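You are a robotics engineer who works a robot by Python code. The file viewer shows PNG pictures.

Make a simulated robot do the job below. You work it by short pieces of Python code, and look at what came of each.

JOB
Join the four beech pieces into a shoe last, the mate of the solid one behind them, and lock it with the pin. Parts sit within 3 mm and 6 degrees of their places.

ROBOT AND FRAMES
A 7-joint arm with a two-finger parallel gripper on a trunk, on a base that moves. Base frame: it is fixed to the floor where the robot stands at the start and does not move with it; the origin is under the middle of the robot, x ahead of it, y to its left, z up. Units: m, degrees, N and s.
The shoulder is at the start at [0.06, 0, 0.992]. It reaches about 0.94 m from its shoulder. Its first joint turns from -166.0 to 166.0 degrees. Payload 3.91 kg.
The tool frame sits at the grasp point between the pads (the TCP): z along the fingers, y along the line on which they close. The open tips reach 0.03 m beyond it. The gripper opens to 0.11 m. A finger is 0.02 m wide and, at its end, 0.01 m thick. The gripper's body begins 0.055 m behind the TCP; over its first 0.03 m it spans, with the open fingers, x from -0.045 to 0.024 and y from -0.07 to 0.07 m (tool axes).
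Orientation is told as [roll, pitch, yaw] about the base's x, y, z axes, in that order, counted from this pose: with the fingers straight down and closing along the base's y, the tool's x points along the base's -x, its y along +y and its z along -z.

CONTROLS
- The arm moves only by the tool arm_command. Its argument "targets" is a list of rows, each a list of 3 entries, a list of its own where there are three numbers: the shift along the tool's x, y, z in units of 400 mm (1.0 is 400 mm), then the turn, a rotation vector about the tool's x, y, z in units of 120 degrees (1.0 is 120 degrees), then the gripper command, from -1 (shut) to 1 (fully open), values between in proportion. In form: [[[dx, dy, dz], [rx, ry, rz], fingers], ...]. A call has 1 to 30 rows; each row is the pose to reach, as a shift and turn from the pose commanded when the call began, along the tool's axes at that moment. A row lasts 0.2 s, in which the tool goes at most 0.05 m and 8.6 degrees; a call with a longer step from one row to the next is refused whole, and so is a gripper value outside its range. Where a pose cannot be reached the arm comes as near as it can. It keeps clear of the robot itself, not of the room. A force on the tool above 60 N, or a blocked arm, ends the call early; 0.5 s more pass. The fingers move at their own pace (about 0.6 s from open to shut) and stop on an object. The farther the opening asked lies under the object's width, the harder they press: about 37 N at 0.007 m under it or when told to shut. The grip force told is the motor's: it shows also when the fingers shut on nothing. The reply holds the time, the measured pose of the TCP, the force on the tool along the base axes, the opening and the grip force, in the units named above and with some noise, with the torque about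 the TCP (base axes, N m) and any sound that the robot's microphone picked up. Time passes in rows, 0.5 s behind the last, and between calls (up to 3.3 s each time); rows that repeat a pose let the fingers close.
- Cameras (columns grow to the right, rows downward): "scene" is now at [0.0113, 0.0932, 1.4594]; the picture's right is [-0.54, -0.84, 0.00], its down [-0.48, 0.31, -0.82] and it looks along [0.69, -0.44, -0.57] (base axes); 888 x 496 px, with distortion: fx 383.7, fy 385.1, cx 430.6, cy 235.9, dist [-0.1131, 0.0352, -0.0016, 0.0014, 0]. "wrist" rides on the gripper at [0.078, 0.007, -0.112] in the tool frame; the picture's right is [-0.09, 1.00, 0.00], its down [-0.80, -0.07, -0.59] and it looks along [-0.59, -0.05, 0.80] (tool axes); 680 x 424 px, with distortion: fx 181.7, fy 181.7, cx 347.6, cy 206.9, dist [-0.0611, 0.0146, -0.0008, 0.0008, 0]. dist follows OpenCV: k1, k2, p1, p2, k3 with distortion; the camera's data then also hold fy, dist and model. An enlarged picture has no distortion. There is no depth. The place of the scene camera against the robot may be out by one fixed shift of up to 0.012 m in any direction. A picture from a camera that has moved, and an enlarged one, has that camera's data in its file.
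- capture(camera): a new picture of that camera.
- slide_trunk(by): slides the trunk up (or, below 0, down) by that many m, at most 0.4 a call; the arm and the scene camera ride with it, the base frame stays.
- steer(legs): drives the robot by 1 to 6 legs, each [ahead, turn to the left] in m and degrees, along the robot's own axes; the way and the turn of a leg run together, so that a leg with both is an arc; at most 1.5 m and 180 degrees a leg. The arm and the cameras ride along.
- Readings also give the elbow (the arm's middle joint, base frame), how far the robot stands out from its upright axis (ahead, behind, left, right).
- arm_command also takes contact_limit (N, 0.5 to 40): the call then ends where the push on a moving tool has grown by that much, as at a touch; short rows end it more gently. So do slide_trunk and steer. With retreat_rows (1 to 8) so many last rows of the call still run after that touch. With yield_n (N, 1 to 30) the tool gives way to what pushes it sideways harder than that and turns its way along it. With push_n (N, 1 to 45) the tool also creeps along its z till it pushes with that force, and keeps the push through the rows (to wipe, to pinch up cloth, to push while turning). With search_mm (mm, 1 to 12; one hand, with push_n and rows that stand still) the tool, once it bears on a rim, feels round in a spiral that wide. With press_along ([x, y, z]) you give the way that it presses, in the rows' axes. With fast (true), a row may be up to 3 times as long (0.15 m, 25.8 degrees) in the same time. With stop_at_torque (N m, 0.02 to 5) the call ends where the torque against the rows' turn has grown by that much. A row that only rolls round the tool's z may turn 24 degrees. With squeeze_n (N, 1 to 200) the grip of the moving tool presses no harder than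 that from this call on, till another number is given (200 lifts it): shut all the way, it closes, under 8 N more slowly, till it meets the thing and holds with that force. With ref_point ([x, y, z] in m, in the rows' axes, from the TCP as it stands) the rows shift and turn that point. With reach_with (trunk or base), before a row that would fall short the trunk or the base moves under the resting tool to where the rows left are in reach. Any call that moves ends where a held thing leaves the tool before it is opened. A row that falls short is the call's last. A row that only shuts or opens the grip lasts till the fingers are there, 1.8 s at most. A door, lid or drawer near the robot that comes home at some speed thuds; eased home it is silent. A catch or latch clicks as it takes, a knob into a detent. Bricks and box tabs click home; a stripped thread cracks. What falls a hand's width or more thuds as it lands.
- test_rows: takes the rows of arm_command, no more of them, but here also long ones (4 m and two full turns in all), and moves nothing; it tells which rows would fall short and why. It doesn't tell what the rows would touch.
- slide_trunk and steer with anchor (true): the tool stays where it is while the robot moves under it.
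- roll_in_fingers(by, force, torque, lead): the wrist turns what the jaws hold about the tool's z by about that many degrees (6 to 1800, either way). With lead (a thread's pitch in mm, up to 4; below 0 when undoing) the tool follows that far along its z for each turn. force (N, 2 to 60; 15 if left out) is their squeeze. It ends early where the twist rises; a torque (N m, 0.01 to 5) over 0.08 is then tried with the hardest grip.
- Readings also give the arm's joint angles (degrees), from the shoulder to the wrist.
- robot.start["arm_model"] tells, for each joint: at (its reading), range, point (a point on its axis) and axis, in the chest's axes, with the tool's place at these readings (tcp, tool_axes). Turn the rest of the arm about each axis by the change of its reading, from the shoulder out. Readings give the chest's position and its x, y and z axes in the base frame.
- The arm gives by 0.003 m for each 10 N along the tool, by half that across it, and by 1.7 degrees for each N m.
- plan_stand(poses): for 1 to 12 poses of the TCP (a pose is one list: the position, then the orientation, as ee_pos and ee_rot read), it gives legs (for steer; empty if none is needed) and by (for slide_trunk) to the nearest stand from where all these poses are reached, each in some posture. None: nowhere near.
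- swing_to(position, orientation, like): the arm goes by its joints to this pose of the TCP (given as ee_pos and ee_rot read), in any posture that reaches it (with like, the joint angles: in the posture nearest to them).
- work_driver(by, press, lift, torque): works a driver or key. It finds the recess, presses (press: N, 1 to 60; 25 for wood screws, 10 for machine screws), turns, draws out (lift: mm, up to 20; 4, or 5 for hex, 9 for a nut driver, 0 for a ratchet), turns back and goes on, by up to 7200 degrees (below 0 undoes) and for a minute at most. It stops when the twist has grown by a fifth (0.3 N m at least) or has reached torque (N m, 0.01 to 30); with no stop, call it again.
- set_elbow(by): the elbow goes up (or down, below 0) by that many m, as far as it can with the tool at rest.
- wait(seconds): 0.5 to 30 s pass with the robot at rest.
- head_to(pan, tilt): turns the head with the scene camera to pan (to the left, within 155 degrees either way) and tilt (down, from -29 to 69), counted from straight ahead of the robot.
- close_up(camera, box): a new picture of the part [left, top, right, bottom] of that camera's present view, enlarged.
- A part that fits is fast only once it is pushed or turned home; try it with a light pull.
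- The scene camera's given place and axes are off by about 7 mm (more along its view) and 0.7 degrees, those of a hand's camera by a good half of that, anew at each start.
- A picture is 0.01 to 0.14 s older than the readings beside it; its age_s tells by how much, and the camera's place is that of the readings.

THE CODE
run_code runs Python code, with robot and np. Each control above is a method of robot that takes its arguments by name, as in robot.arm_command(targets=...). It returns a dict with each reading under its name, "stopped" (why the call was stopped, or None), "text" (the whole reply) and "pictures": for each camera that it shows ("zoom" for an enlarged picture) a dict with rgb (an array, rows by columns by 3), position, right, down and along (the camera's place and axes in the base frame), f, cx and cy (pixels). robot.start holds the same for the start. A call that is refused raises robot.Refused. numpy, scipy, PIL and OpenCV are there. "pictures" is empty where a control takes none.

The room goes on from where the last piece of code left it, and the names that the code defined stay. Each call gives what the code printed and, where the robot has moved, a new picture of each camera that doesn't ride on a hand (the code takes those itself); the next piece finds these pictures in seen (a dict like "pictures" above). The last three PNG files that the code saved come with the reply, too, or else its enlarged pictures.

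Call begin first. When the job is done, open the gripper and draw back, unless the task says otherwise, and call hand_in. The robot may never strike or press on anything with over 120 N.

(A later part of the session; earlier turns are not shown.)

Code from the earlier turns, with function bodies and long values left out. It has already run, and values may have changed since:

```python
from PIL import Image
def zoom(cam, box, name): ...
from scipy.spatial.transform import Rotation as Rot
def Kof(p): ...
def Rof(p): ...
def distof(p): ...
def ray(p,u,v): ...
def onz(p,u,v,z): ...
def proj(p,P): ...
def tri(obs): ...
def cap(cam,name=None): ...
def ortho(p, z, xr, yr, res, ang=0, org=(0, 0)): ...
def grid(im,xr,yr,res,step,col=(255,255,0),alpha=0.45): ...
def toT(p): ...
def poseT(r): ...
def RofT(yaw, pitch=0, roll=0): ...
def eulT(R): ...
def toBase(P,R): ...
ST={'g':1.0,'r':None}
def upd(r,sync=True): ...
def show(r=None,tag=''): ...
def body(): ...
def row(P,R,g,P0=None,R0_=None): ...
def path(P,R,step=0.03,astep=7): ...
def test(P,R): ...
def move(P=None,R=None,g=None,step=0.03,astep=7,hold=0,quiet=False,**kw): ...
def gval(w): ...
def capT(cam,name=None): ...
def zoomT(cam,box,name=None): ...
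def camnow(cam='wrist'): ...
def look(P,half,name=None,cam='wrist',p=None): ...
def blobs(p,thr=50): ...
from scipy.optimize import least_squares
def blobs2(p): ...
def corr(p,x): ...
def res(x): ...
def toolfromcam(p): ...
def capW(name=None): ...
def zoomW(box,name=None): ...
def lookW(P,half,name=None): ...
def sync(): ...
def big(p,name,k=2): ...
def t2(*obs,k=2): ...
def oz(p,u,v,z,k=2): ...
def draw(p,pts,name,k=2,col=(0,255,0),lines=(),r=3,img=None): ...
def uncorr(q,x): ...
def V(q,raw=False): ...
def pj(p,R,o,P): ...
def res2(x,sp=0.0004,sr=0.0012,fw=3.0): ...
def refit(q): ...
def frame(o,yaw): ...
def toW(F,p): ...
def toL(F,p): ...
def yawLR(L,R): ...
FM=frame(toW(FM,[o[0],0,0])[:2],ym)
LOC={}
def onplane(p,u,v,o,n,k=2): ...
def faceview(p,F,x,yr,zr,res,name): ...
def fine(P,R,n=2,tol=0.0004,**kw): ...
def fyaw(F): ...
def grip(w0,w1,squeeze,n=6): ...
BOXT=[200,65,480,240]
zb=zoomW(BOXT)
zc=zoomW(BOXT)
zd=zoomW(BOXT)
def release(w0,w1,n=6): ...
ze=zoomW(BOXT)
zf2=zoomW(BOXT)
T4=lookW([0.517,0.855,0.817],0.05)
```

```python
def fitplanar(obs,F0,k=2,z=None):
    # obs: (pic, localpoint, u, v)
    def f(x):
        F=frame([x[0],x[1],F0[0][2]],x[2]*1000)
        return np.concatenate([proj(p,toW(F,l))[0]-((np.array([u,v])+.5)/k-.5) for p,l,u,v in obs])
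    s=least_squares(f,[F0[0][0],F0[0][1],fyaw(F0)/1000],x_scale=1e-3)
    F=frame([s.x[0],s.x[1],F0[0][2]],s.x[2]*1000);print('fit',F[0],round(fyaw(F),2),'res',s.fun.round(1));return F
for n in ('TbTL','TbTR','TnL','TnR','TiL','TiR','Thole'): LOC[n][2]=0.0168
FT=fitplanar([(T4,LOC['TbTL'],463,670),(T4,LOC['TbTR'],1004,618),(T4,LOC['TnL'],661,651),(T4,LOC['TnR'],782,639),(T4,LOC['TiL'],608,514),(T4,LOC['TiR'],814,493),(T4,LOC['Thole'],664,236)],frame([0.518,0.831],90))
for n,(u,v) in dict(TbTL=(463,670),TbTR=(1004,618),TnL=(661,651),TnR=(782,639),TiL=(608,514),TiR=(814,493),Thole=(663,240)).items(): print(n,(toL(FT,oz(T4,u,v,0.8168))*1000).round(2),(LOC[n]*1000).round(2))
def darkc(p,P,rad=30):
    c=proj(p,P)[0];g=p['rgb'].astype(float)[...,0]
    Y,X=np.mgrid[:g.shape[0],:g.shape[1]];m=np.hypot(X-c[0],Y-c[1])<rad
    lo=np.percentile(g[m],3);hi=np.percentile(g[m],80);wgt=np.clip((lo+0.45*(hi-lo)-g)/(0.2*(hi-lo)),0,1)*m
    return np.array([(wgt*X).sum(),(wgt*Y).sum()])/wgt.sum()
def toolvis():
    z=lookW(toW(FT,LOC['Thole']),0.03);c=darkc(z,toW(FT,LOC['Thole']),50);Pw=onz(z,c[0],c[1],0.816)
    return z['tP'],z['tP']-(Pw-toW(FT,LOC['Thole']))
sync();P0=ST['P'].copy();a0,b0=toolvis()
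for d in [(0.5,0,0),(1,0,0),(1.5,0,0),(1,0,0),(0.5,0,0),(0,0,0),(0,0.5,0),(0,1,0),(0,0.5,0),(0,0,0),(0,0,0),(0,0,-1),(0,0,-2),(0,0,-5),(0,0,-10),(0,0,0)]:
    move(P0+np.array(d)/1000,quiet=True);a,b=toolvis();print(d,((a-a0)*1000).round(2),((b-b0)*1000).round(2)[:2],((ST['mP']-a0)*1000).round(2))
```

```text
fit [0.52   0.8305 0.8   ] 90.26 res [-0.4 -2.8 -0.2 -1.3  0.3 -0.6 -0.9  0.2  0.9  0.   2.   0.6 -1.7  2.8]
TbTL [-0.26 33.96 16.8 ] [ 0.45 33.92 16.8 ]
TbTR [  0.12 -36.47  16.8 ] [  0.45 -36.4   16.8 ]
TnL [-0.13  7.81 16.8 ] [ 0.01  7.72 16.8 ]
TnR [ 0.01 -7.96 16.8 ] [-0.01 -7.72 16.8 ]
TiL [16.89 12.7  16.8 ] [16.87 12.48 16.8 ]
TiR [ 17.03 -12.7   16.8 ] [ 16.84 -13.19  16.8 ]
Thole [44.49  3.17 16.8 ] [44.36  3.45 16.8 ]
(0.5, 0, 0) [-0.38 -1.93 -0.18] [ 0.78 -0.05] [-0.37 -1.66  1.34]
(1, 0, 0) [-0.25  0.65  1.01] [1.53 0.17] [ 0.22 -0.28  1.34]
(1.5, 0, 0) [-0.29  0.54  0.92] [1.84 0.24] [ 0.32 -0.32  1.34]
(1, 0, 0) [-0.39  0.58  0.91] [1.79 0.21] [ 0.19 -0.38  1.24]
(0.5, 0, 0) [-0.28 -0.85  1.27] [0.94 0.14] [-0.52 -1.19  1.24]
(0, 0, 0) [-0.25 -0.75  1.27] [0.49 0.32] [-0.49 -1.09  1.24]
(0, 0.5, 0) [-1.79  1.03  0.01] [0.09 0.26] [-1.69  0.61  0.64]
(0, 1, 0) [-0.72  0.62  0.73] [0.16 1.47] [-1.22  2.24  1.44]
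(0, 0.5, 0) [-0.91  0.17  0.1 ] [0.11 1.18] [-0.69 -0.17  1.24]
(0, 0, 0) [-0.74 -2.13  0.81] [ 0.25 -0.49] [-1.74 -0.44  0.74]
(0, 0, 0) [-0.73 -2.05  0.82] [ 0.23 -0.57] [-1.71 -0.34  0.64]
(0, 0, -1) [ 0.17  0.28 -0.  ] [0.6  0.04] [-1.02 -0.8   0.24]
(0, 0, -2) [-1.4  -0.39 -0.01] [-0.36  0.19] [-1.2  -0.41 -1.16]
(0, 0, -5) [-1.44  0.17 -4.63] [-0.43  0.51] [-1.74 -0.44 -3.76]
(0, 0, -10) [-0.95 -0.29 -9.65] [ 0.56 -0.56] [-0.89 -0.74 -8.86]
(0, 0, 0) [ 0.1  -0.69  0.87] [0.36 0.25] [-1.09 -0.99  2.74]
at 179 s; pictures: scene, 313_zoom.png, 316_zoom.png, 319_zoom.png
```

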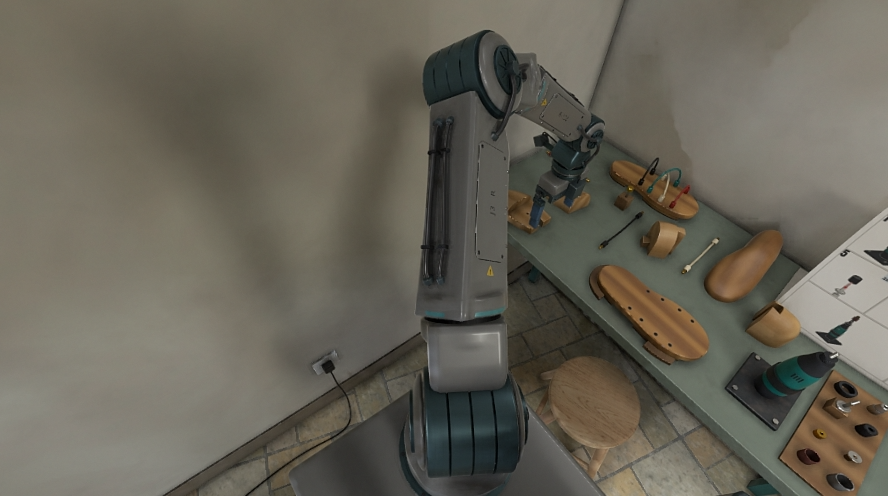

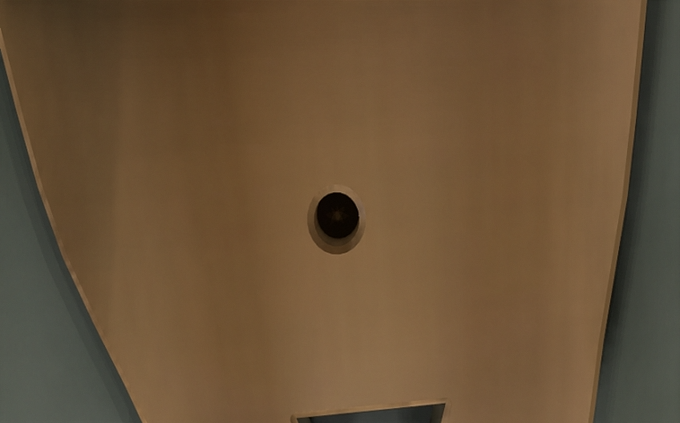

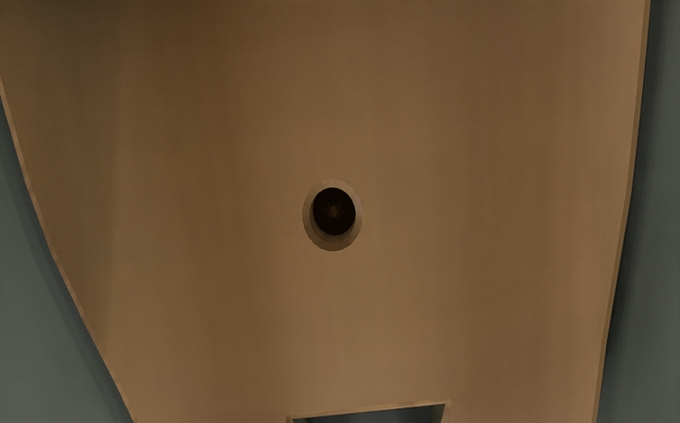

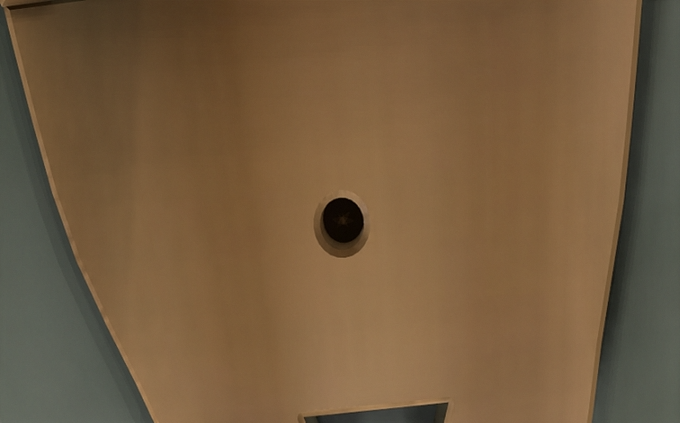

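```python
BX=[275,40,405,121]
zref=zoomW(BX)
def pix():
    z=zoomW(BX);q=dict(zref);q['rgb']=z['rgb']
    c=darkc(q,toW(FT,LOC['Thole']),45);return -onz(zref,c[0],c[1],0.816),z['tP'],onz(z,c[0],c[1],0.816)
b0,a0,h0=pix()
for d in [(0.3,0,0),(0.6,0,0),(1,0,0),(2,0,0),(1,0,0),(0.5,0,0),(0,0,0),(0,0.3,0),(0,0.6,0),(0,1,0),(0,2,0),(0,1,0),(0,0.5,0),(0,0,0),(0,0,0),(10,0,0),(0,0,0),(0,0,-10),(0,0,0),(0,0,10),(0,0,0)]:
    move(P0+np.array(d)/1000,quiet=True);b,a,h=pix();print(d,'pix',((b-b0)*1000).round(2)[:2],'read',((a-a0)*1000).round(2),'hole',((h-h0)*1000).round(2)[:2])
Image.fromarray(zref['rgb']).save('a.png')
```

```text
(0.3, 0, 0) pix [-0.01 -0.18] read [-0.18 -0.17  0.01] hole [-0.2  -0.01]
(0.6, 0, 0) pix [ 0.54 -0.47] read [-0.53 -0.19 -1.1 ] hole [-0.9   0.43]
(1, 0, 0) pix [ 0.86 -0.72] read [-0.61 -0.16 -1.1 ] hole [-1.33  0.71]
(2, 0, 0) pix [ 2.52 -0.38] read [ 1.03 -0.7  -0.99] hole [-1.47 -0.29]
(1, 0, 0) pix [ 1.03 -0.7 ] read [ 0.02  0.32 -0.03] hole [-1.14  0.96]
(0.5, 0, 0) pix [ 1.08 -0.57] read [ 0.23  0.35 -0.03] hole [-0.99  0.86]
(0, 0, 0) pix [ 0.65 -0.27] read [-0.55 -0.72 -0.97] hole [-1.2  -0.43]
(0, 0.3, 0) pix [0.32 0.06] read [-0.58 -0.81 -0.98] hole [-0.9  -0.84]
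(0, 0.6, 0) pix [-0.13  0.35] read [-0.72  1.93 -0.64] hole [-0.52  1.56]
(0, 1, 0) pix [-0.46  0.7 ] read [-0.72  1.94 -0.65] hole [-0.17  1.21]
(0, 2, 0) pix [0.02 1.27] read [-0.49  1.97 -1.16] hole [-0.67  0.63]
(0, 1, 0) pix [-0.23  0.67] read [-1.49  0.6   0.82] hole [-1.35 -0.02]
(0, 0.5, 0) pix [-0.27  0.74] read [-1.44  0.78  0.72] hole [-1.29  0.09]
(0, 0, 0) pix [0.25 0.41] read [-0.72  1.55 -0.95] hole [-1.03  1.25]
(0, 0, 0) pix [0.55 0.13] read [-0.81  1.58 -0.95] hole [-1.42  1.56]
(10, 0, 0) pix [7.62 0.07] read [ 9.45 -0.17 -0.25] hole [ 1.71 -0.27]
(0, 0, 0) pix [ 0.73 -0.17] read [-1.05  1.08  0.72] hole [-1.87  1.31]
(0, 0, -10) pix [ 0.5  -0.13] read [ -0.29  -0.16 -11.87] hole [-0.49  0.53]
(0, 0, 0) pix [-0.58  0.15] read [-1.79  0.98 -0.41] hole [-1.36  0.97]
(0, 0, 10) pix [-1.39 -1.57] read [-2.88 -0.22 10.74] hole [-1.73  0.85]
(0, 0, 0) pix [-0.18  0.23] read [-1.29  0.11 -0.62] hole [-1.17 -0.06]
at 188 s; pictures: scene, a.png
```

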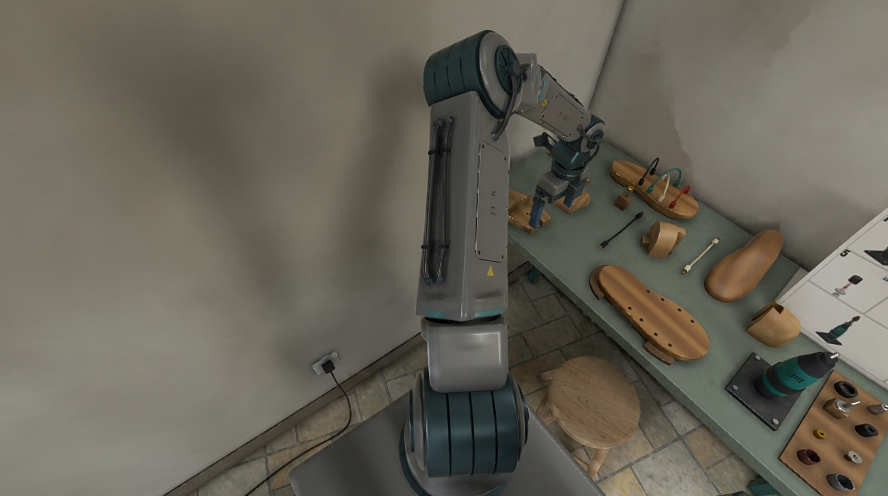

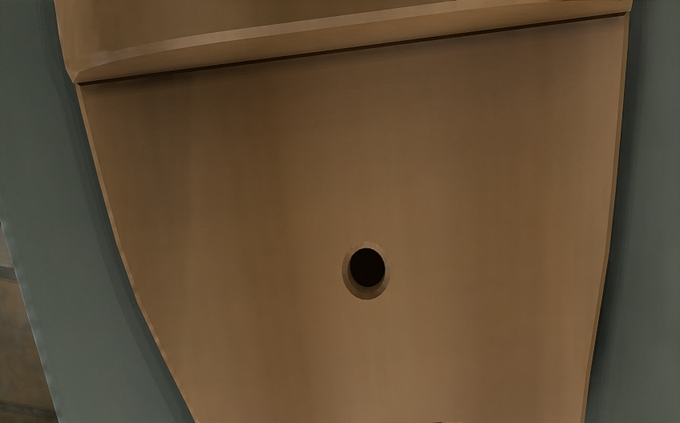

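```python
move([0.56,0.76,0.97],quiet=True)
Pm=toW(FM,[-0.022,-0.0012,0.043]);Rm=RofT(fyaw(FM)-180)
print(Pm,test(Pm,Rm))
move(Pm+[0,0,0.11],Rm,g=gval(0.095),hold=1)
def avgsync(n=1):
    # re-centre the book-keeping with a small gain, since readings scatter
    p=capW();e=p['tP']-ST['P'];ST['P']=ST['P']+0.5*e;print('offset',(e*1000).round(1),Rot.from_matrix(p['tR']@ST['R'].T).as_rotvec(degrees=True).round(2))
avgsync()
move(Pm+[0,0,0.07],Rm,step=0.015,quiet=True);avgsync()
r=move(Pm,Rm,step=0.005,contact_limit=4);avgsync();body()
BOXM=[260,105,420,205]
z=zoomW([240,105,440,230]);draw(z,[toW(FM,LOC[n]) for n in LOC if n[0]=='M'],'a.png');
```

```text
[0.7161 0.6158 0.843 ] every row is in reach
 P [0.713  0.6147 0.9555] eul [ -0.3  -0.1 -54.4] F [-0.3 -0.5 -0.7] T [-0.02 -0.   -0.01] open 0.0948 ff 0.0 stop None
    ["joints allow a turn about the tool's z of: [130.0, -240.0]"]
offset [-2.3 -1.2  2.9] [-0.23  0.28 -0.28]
offset [ 0.9 -0.3  0.9] [-0.24  0.19 -0.34]
 P [0.7153 0.6159 0.8434] eul [ -0.3  -0.1 -54. ] F [-0.4  0.1  0.3] T [ 0.02 -0.02 -0.02] open 0.0948 ff 0.1 stop None
    ["joints allow a turn about the tool's z of: [130.0, -240.0]"]
offset [ 0.4  0.8 -0.3] [-0.24  0.19  0.15]
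base [0.0246 0.4856 1.0776] head 89.8 joints [70.7, 73.1, -35.3, 48.8, 36.7, 66.8, 44.9] elbow [0.3829 0.6472 1.1595] trunk [-0.52, 0.09]
at 196 s; pictures: scene, a.png
```

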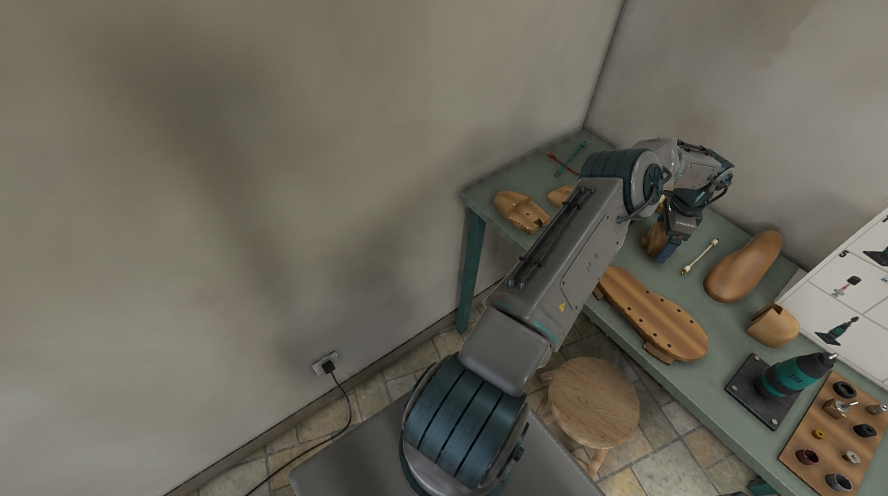

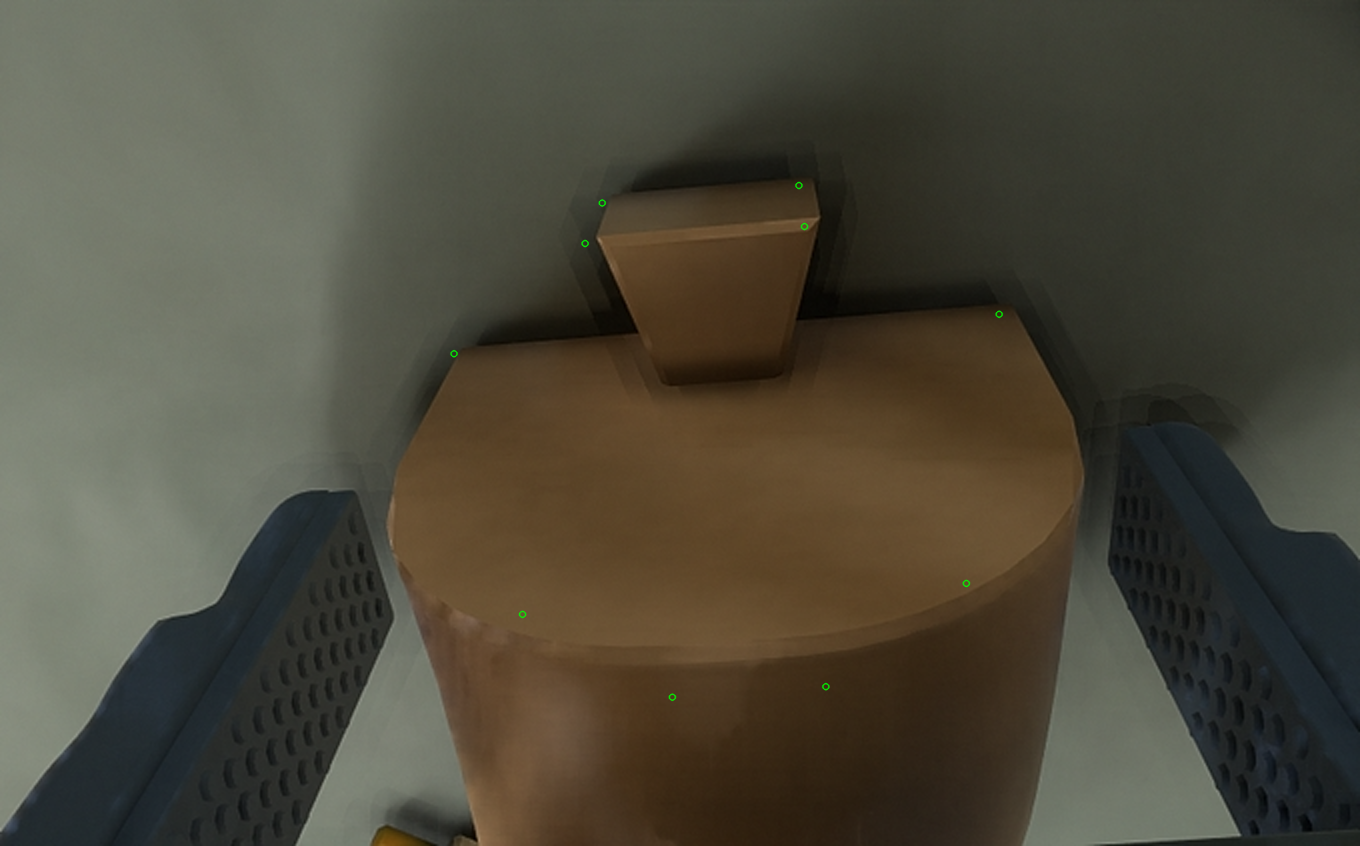

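```python
ST['R']=Rot.from_rotvec([-0.24,0.19,0],degrees=True).as_matrix()@ST['R']
move(Pm+Rm[:,1]*0.0008,Rm,quiet=True)
grip(0.08,0.052,30)
BOXM=[270,108,410,195]
Mb=zoomW(BOXM)
move(ST['P']+[0,0,0.02],step=0.005,hold=3)
Mc=zoomW(BOXM)
big(Mb,'a.png');big(Mc,'b.png');print(Mb['tP'],eulT(Mb['tR']))
```

```text
P [0.7167 0.6165 0.8424] eul [  0.2   0.2 -53.9] F [-1.2  1.1  0.5] T [ 0.01 -0.03  0.  ] open 0.067 ff 29.2 stop None
    ['mean force: [-0.19, 0.47, 0.39]', "joints allow a turn about the tool's z of: [130.0, -240.0]"]
 P [0.7154 0.6142 0.8635] eul [  0.2   0.2 -53.9] F [-0.2 -0.  -2. ] T [-0.03  0.01  0.03] open 0.067 ff 29.4 stop None
    ['mean force: [-0.19, 0.22, -1.86]', "joints allow a turn about the tool's z of: [130.0, -240.0]"]
[0.7167 0.6162 0.8432] [  0.1319   0.0497 -53.9252]
at 200 s; pictures: scene, a.png, b.png
```

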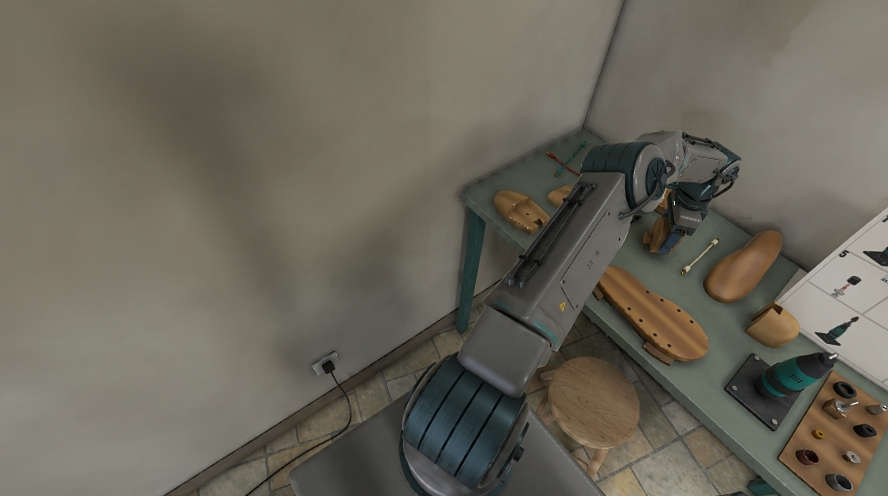

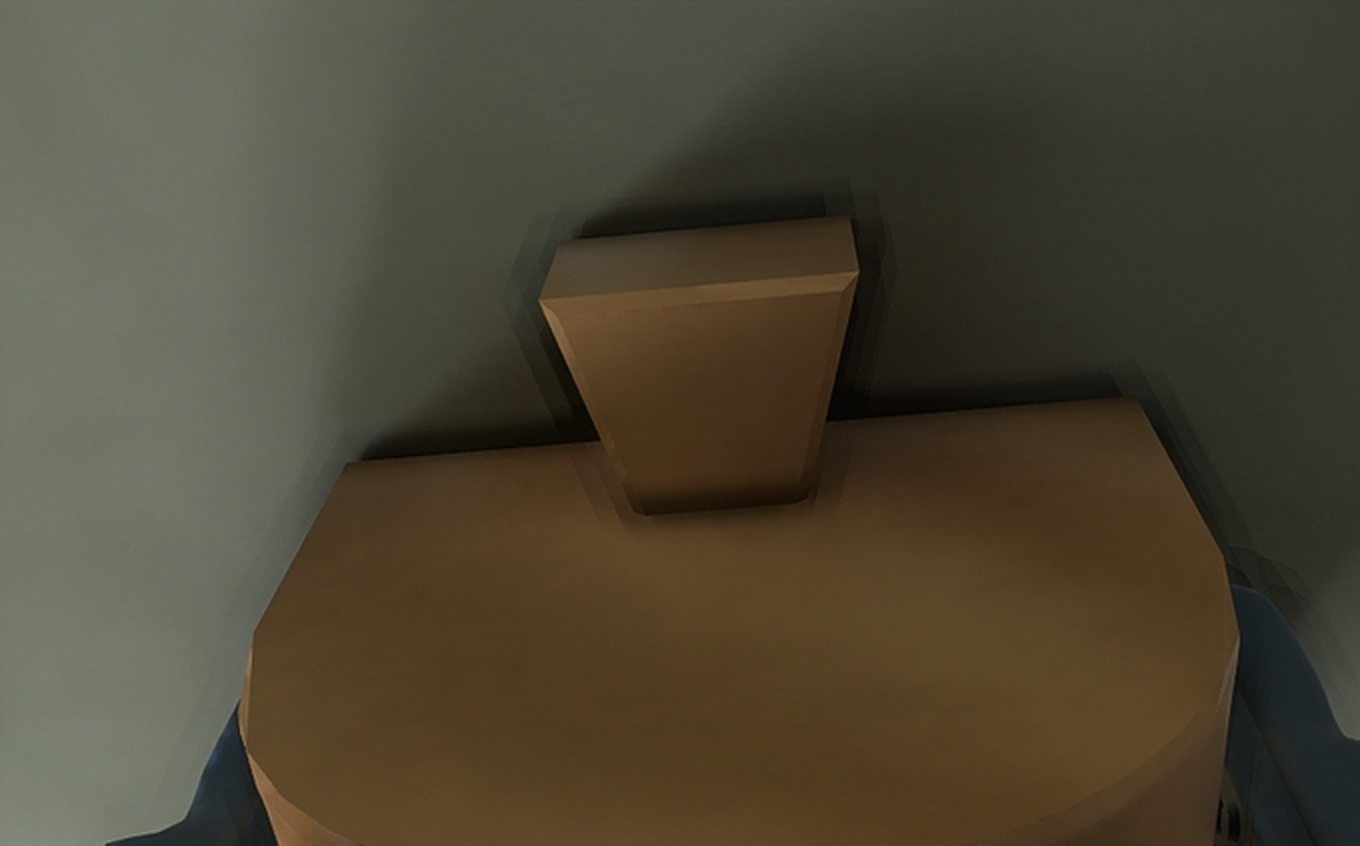

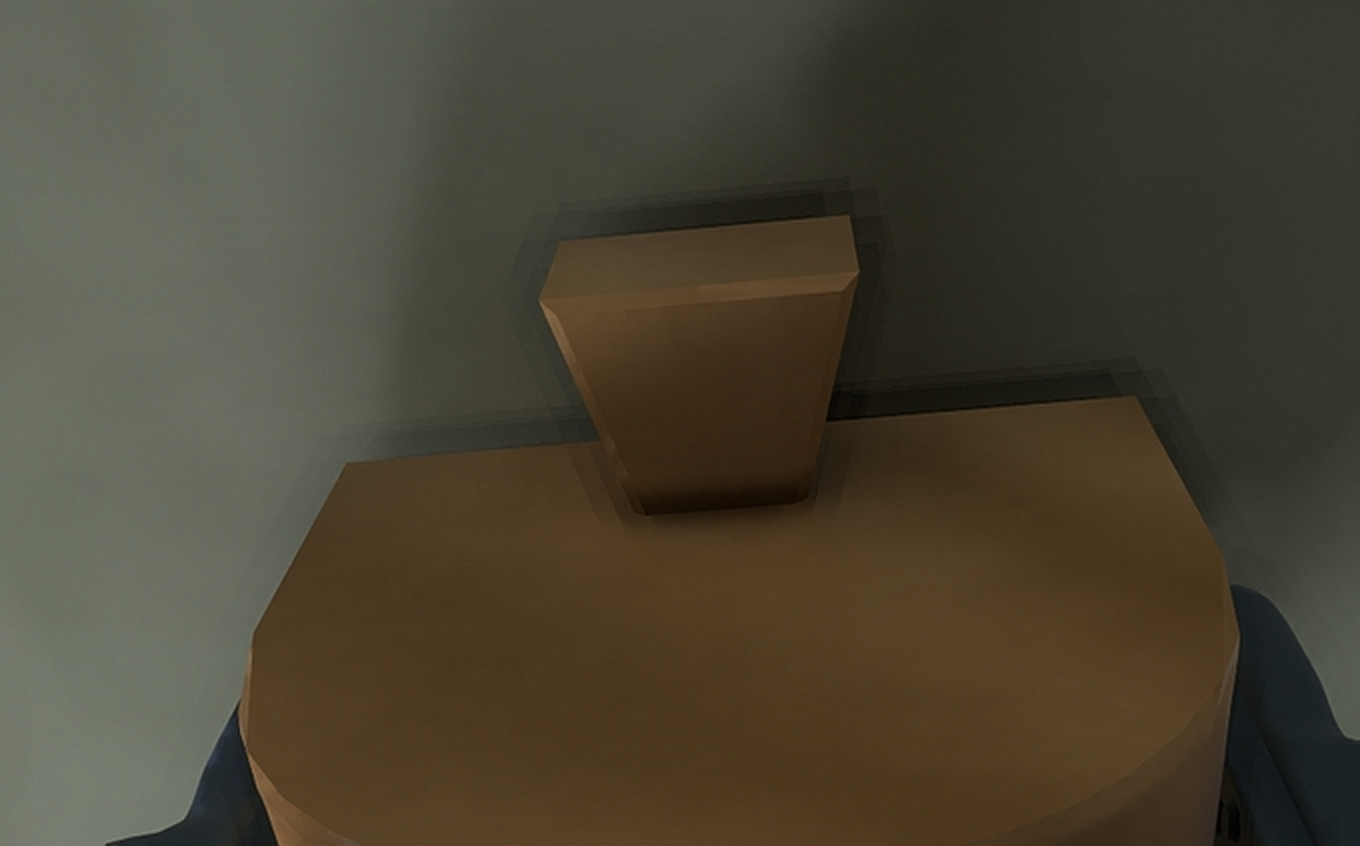

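```python
def recam(p,P,R):
    q=dict(p);D=R@p['tR'].T
    q['position']=np.array(P)+D@(np.array(p['position'])-p['tP'])
    for k in ('right','down','along'): q[k]=D@np.array(p[k])
    q['tP'],q['tR']=np.array(P,float),R;return q
def zc_(box): return recam(zoomW(box),ST['P'],ST['R'])
def inhand(F,p): return (p['tR'].T@(F[0]-p['tP']),p['tR'].T@F[1])
def held(G,P=None,R=None):
    P=ST['P'] if P is None else P;R=ST['R'] if R is None else R
    return (P+R@G[0],R@G[1])
def toolfor(G,F):
    R=F[1]@G[1].T;return F[0]-R@G[0],R
q=recam(Mb,[0.7167,0.6162,0.843],Rm)
F=fitplanar([(q,LOC['MsBL']*[1,1,0],561,240),(q,LOC['MsBR']*[1,1,0],849,215),(q,LOC['MsTL'],539,299),(q,LOC['MsTR'],859,270),(q,LOC['MfBL']*[0,1,0],346,463),(q,LOC['MfBR']*[0,1,0],1136,396)],FM)
GM=inhand(F,q);print(GM)
for n,uv in dict(sBL=(561,240),sBR=(849,215),fBL=(346,463),fBR=(1136,396),nL=(598,441),nR=(828,422)).items(): print(n,(toL(F,oz(q,*uv,0.8))*1000).round(2))
def sub(F,o,yaw=0): return (toW(F,o),F[1]@Rot.from_euler('z',yaw,degrees=True).as_matrix())
move(ST['P']+[0,0,0.05],step=0.015,quiet=True)
Ptg,Rtg=toolfor(GM,sub(FT,[-0.0008,0,0]));print(Ptg,eulT(Rtg))
move([0.53,0.74,0.915],Rtg,step=0.02,quiet=True)
move(Ptg+[0,0,0.05],Rtg,step=0.015,quiet=True);avgsync()
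move(Ptg+[0,0,0.022],Rtg,step=0.004,contact_limit=3,hold=2)
z=zc_(BOXM);print(z['tP'],zoomW(BOXM)['tP']);big(z,'a.png');body()
```

```text
fit [0.7021 0.6335 0.8   ] 125.97 res [ 1.  -0.  -1.2 -0.8 -0.1 -0.5 -1.6  1.   2.2 -0.7  0.   0.6]
(array([ 0.0226, -0.0017,  0.043 ]), array([[ 1.    ,  0.0001,  0.    ],
       [ 0.0001, -1.    ,  0.    ],
       [ 0.    ,  0.    , -1.    ]]))
sBL [17.05 11.87  0.  ]
sBR [ 17.02 -12.02   0.  ]
fBL [-0.1  33.92  0.  ]
fBR [  0.11 -36.18   0.  ]
nL [ 0.02 11.16  0.  ]
nR [ 0.04 -9.28  0.  ]
[0.5218 0.8072 0.843 ] [  0.       0.     -89.7354]
offset [ 0.6 -0.5 -0.8] [-0.14 -0.29  0.13]
 P [0.5209 0.8072 0.8651] eul [  0.1   0.  -89.7] F [ 0.9 -0.2 -1.5] T [ 0.02  0.02 -0.03] open 0.067 ff 29.1 stop None
    ['mean force: [0.05, -0.04, -1.44]', "joints allow a turn about the tool's z of: [100.0, -330.0]"]
[0.5218 0.8072 0.865 ] [0.5213 0.8072 0.8644]
base [0.0238 0.4845 1.0736] head 89.8 joints [34.4, 54.8, -41.9, 92.2, 44.6, 50.8, 85.9] elbow [0.2322 0.7981 1.2693] trunk [-0.52, 0.09]
at 208 s; pictures: scene, a.png
```

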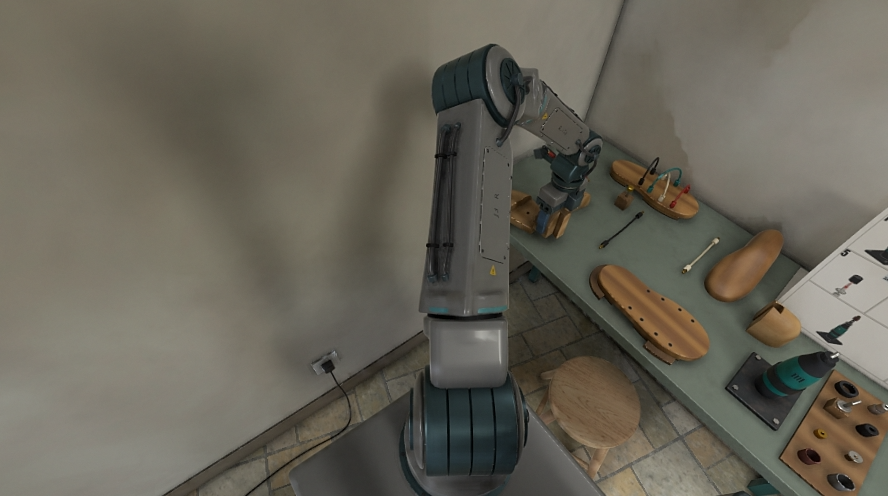

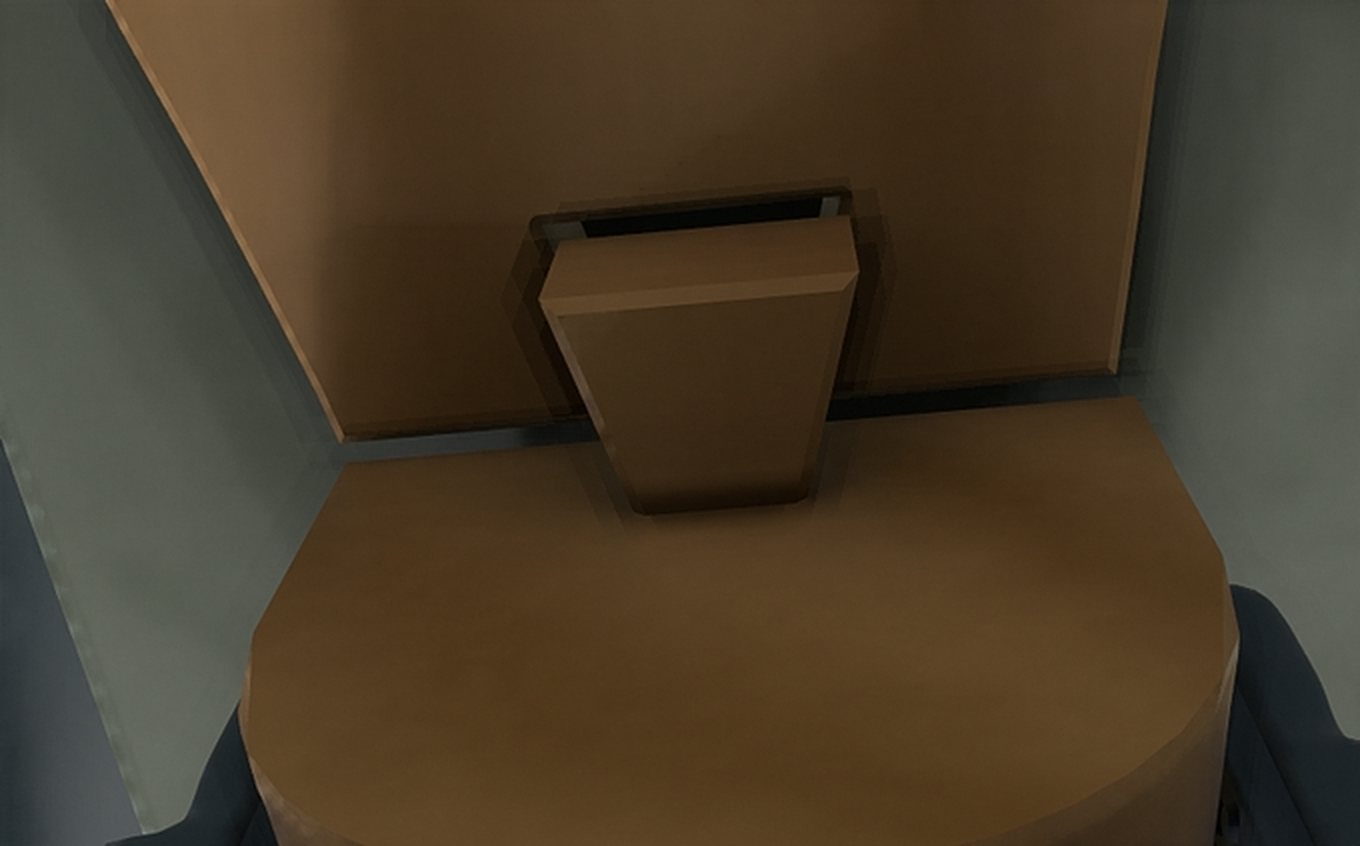

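```python
LOC['TbTL']=np.array([0,0.0339,0.0166]);LOC['TbTR']=np.array([0,-0.0363,0.0166]);LOC['TiL']=np.array([0.017,0.0127,0.0166]);LOC['TiR']=np.array([0.017,-0.0127,0.0166])
def rel(Fa,Fb):
    o=toL(Fa,Fb[0]);print('rel mm',(o*1000).round(2),'yaw',round((fyaw(Fb)-fyaw(Fa)+180)%360-180,2));return o
F=fitplanar([(z,LOC['TbTL'],342,443),(z,LOC['TbTR'],1118,375)],FT)
rel(F,held(GM))
print((toL(F,oz(z,535,224,0.8166))*1000).round(2),(toL(F,oz(z,847,193,0.8166))*1000).round(2))
Ptg,Rtg=toolfor(GM,sub(F,[-0.0008,0,0]));print(Ptg,eulT(Rtg))
move(Ptg+[0,0,0.0185],Rtg,step=0.001,contact_limit=3,hold=2)
z=zc_(BOXM);big(z,'a.png')
```

```text
fit [0.5189 0.8299 0.8   ] 90.54 res [ 1.8 -0.4 -1.8 -0.1]
rel mm [-0.15 -1.12 22.  ] yaw -0.28
[17.2  13.41 16.6 ] [ 17.33 -13.29  16.6 ]
[0.5208 0.8065 0.843 ] [  0.       0.     -89.4519]
 P [0.5204 0.8061 0.8618] eul [  0.1   0.  -89.7] F [-0.1  0.  -1. ] T [ 0.03 -0.   -0.01] open 0.067 ff 29.4 stop None
    ['mean force: [0.2, 0.24, -0.91]', "joints allow a turn about the tool's z of: [100.0, -330.0]"]
at 209 s; pictures: scene, a.png
```

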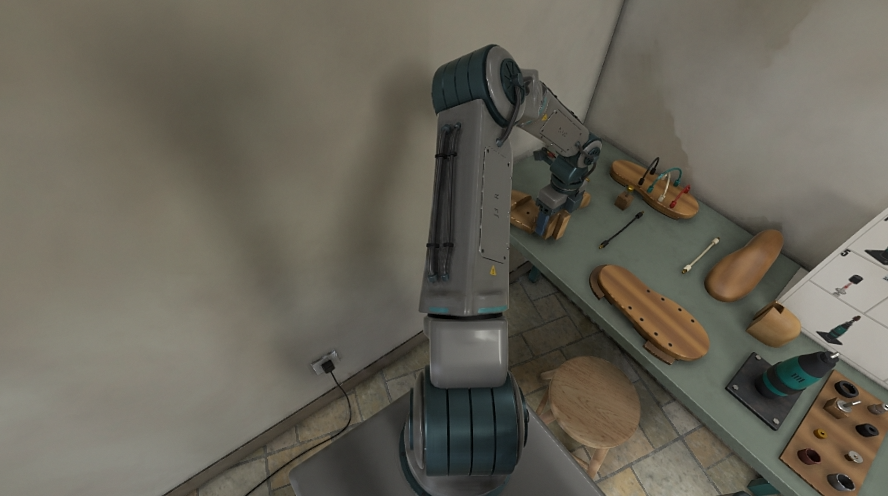

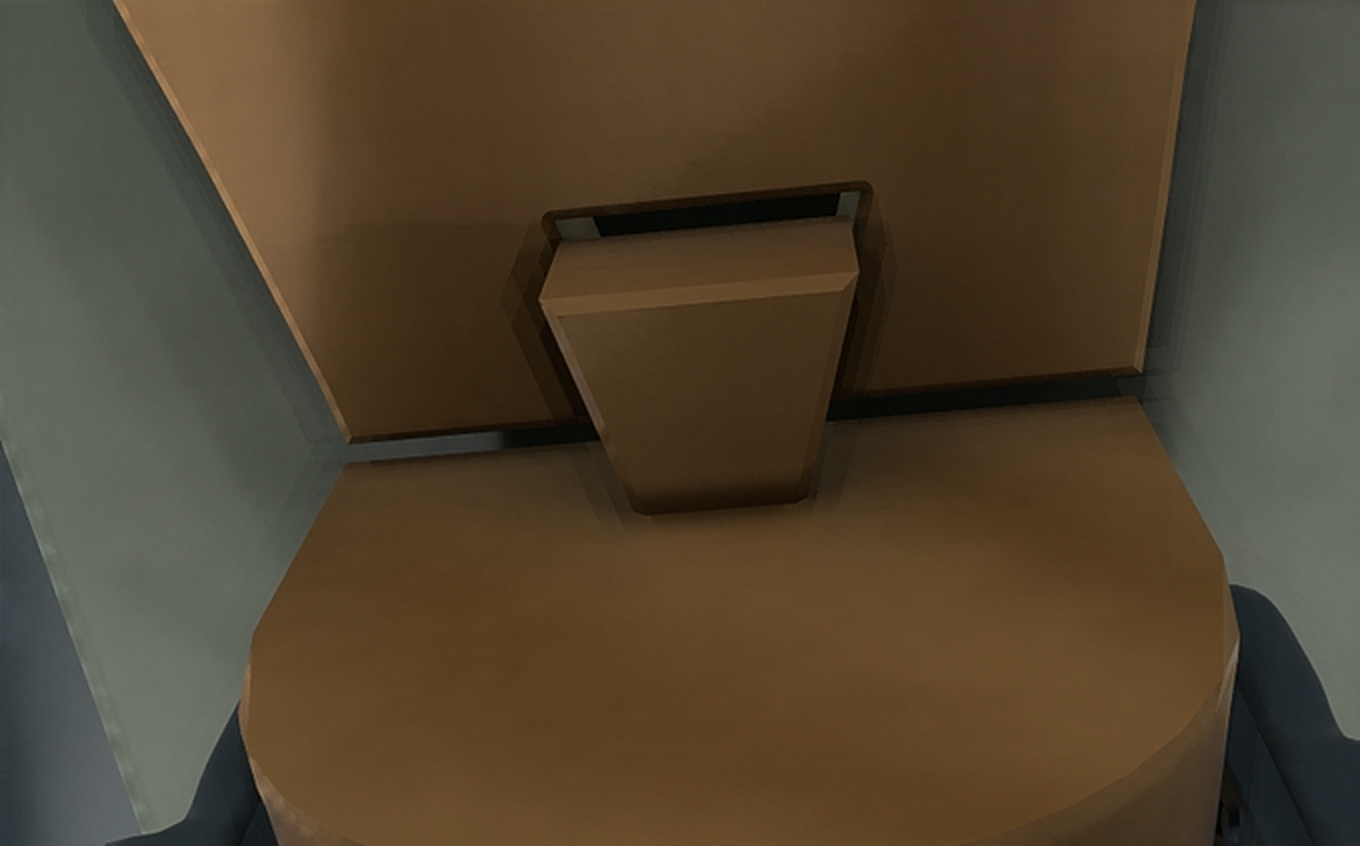

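```python
F=fitplanar([(z,LOC['TbTL'],349,444),(z,LOC['TbTR'],1144,373)],FT)
o=rel(F,held(GM))
Ptg,Rtg=toolfor(GM,sub(F,[-0.0009,0,0]));print(Ptg,eulT(Rtg))
move(Ptg+[0,0,0.0182],ST['R'],quiet=True)
r=move(Ptg+[0,0,0.010],ST['R'],step=0.0007,contact_limit=3,hold=2)
z=zc_(BOXM);big(z,'a.png')
```

```text
fit [0.5194 0.8303 0.8   ] 90.92 res [ 2.  -0.5 -2.  -0.1]
rel mm [-1.22  0.51 18.5 ] yaw -0.38
[0.5215 0.8069 0.843 ] [  0.       0.     -89.0685]
 P [0.5201 0.8066 0.8524] eul [  0.1   0.  -89.7] F [-0.3 -0.8 -2.4] T [0.01 0.02 0.04] open 0.067 ff 29.5 stop None
    ['mean force: [0.34, 0.47, -1.78]', "joints allow a turn about the tool's z of: [100.0, -330.0]"]
at 213 s; pictures: scene, a.png
```

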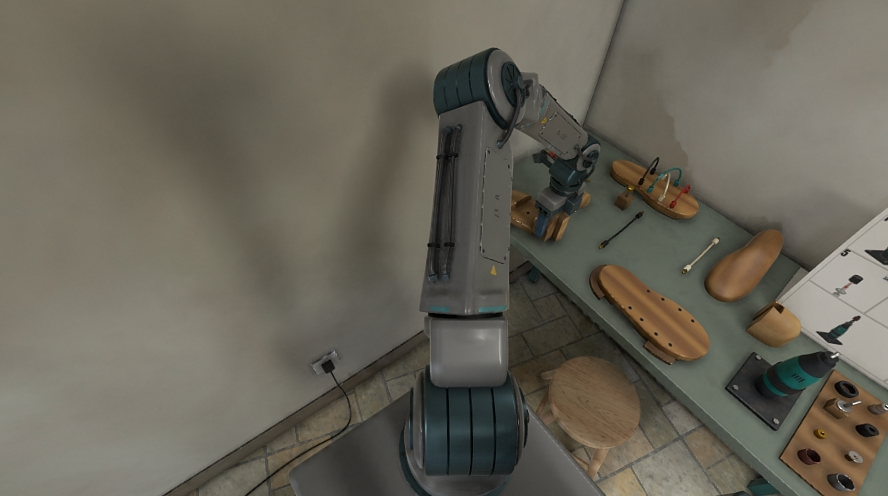

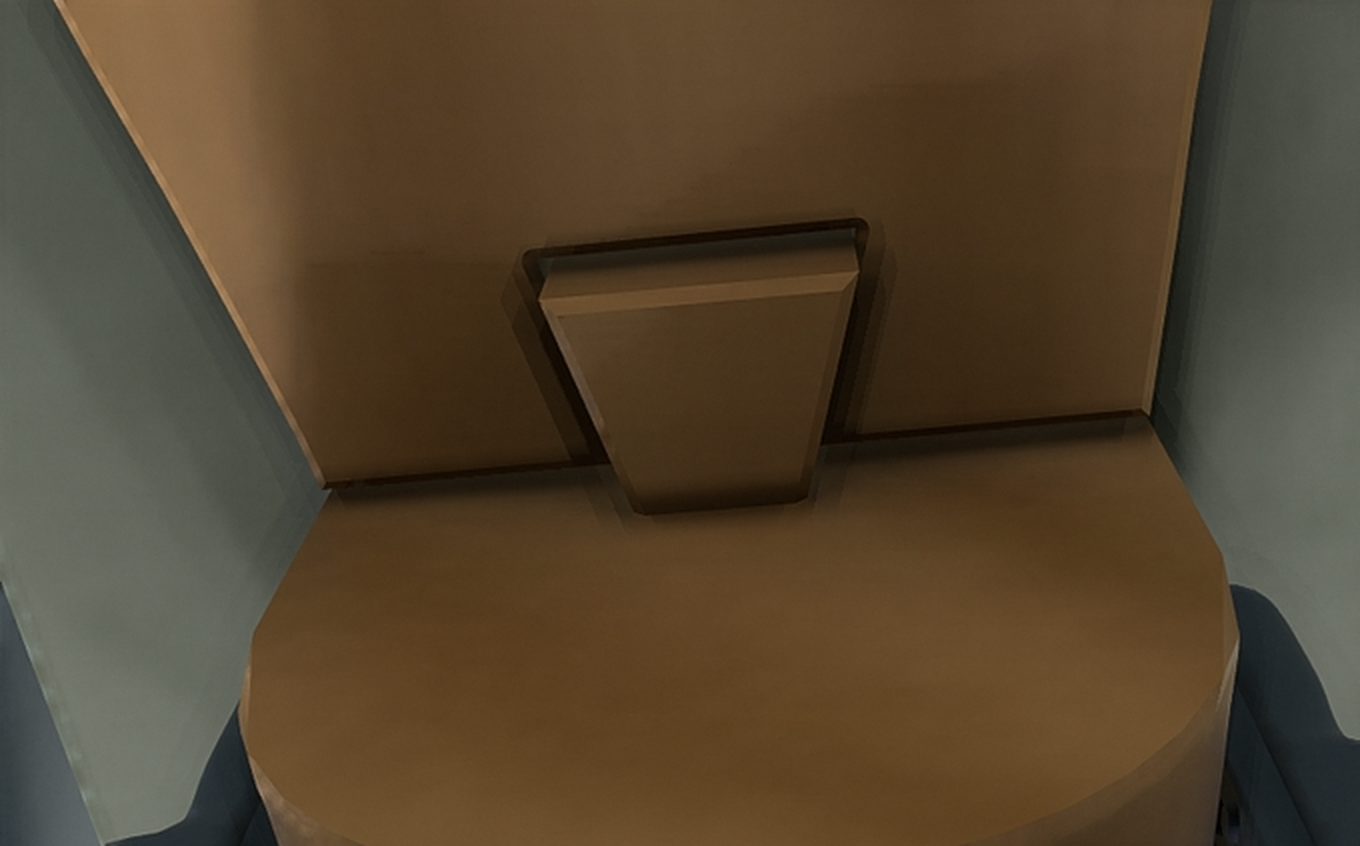

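```python
r=move(Ptg+[0,0,-0.002],ST['R'],step=0.0008,contact_limit=3,hold=2)
z=zc_(BOXM);big(z,'a.png');print(zoomW(BOXM)['tP'])
upd(robot.wait(seconds=0.6),sync=False);show()
```

```text
!! err 0.0024 P [0.5206 0.807  0.8432] eul [  0.1   0.  -89.7] F [ 0.4 -0.7 -1.5] T [0.01 0.03 0.01] open 0.067 ff 29.6 stop stopped in row 16: the force on the tool changed by as much as was asked; the commanded pose now lies on the row's line, as far along as the tool got
    ["joints allow a turn about the tool's z of: [100.0, -330.0]", "stopped in row 16: the force on the tool changed by as much as was asked; the commanded pose now lies on the row's line, as far along as the tool got"]
[0.522  0.806  0.8431]
 P [0.5207 0.807  0.8433] eul [  0.1   0.  -89.7] F [ 0.  -0.2 -1.6] T [-0.01 -0.01  0.01] open 0.067 ff 29.5 stop None
    ['mean force: [-0.05, -0.34, -1.73]']
at 217 s; pictures: scene, a.png
```

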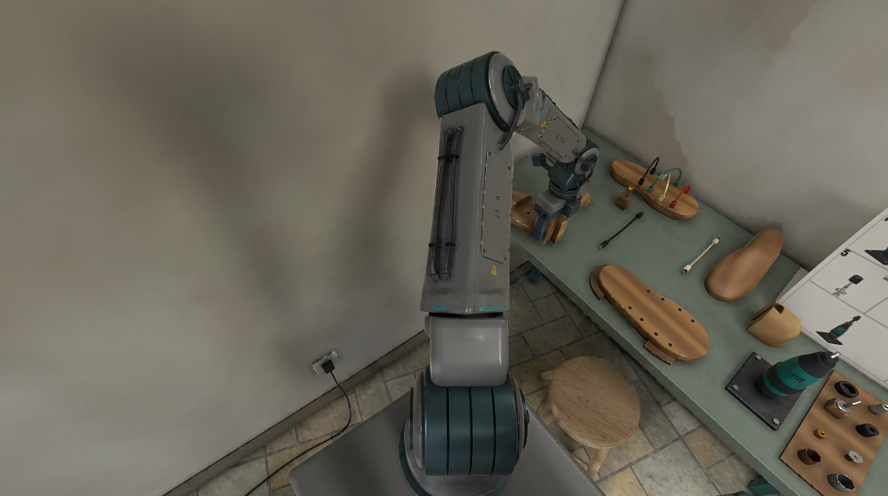

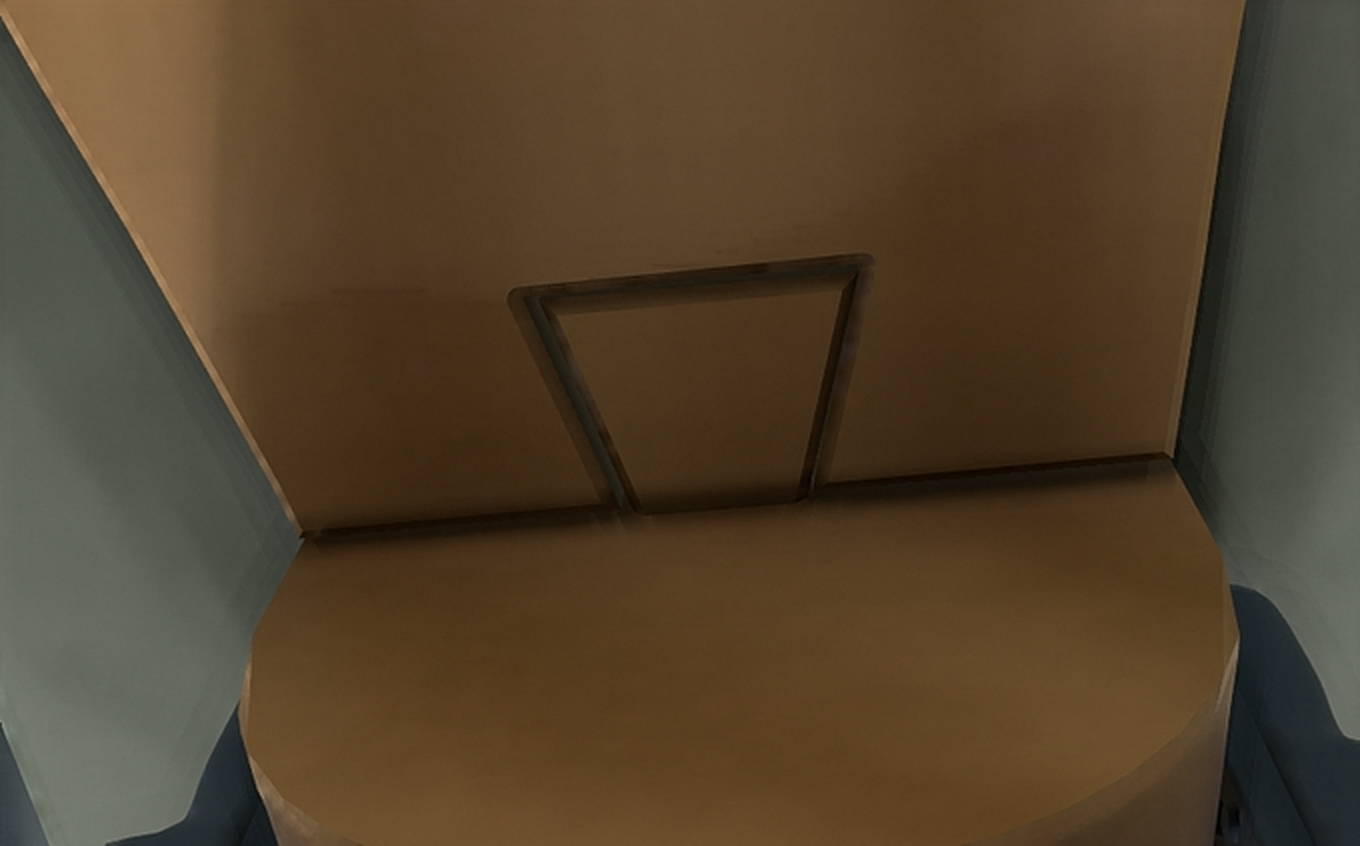

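```python
release(0.067,0.09)
move(ST['P']+[0,0,0.075],step=0.01,quiet=True)
move([0.521,0.745,0.935],RofT(-90),g=1.0,step=0.02,hold=2)
A1=lookW([0.521,0.81,0.85],0.06);big(A1,'a.png')
```

```text
P [0.5209 0.8067 0.8428] eul [  0.1   0.  -89.7] F [-0.1 -0.9 -0.1] T [ 0.01 -0.01  0.  ] open 0.0897 ff 0.0 stop None
    ['mean force: [-0.01, -0.01, -0.36]', "joints allow a turn about the tool's z of: [100.0, -330.0]"]
 P [0.5217 0.7443 0.9342] eul [  0.1   0.1 -89.7] F [0.4 0.8 1.1] T [-0.03  0.02  0.04] open 0.1099 ff 0.0 stop None
    ['mean force: [-0.12, -0.22, -0.15]', "joints allow a turn about the tool's z of: [110.0, -330.0]"]
at 222 s; pictures: scene, a.png
```

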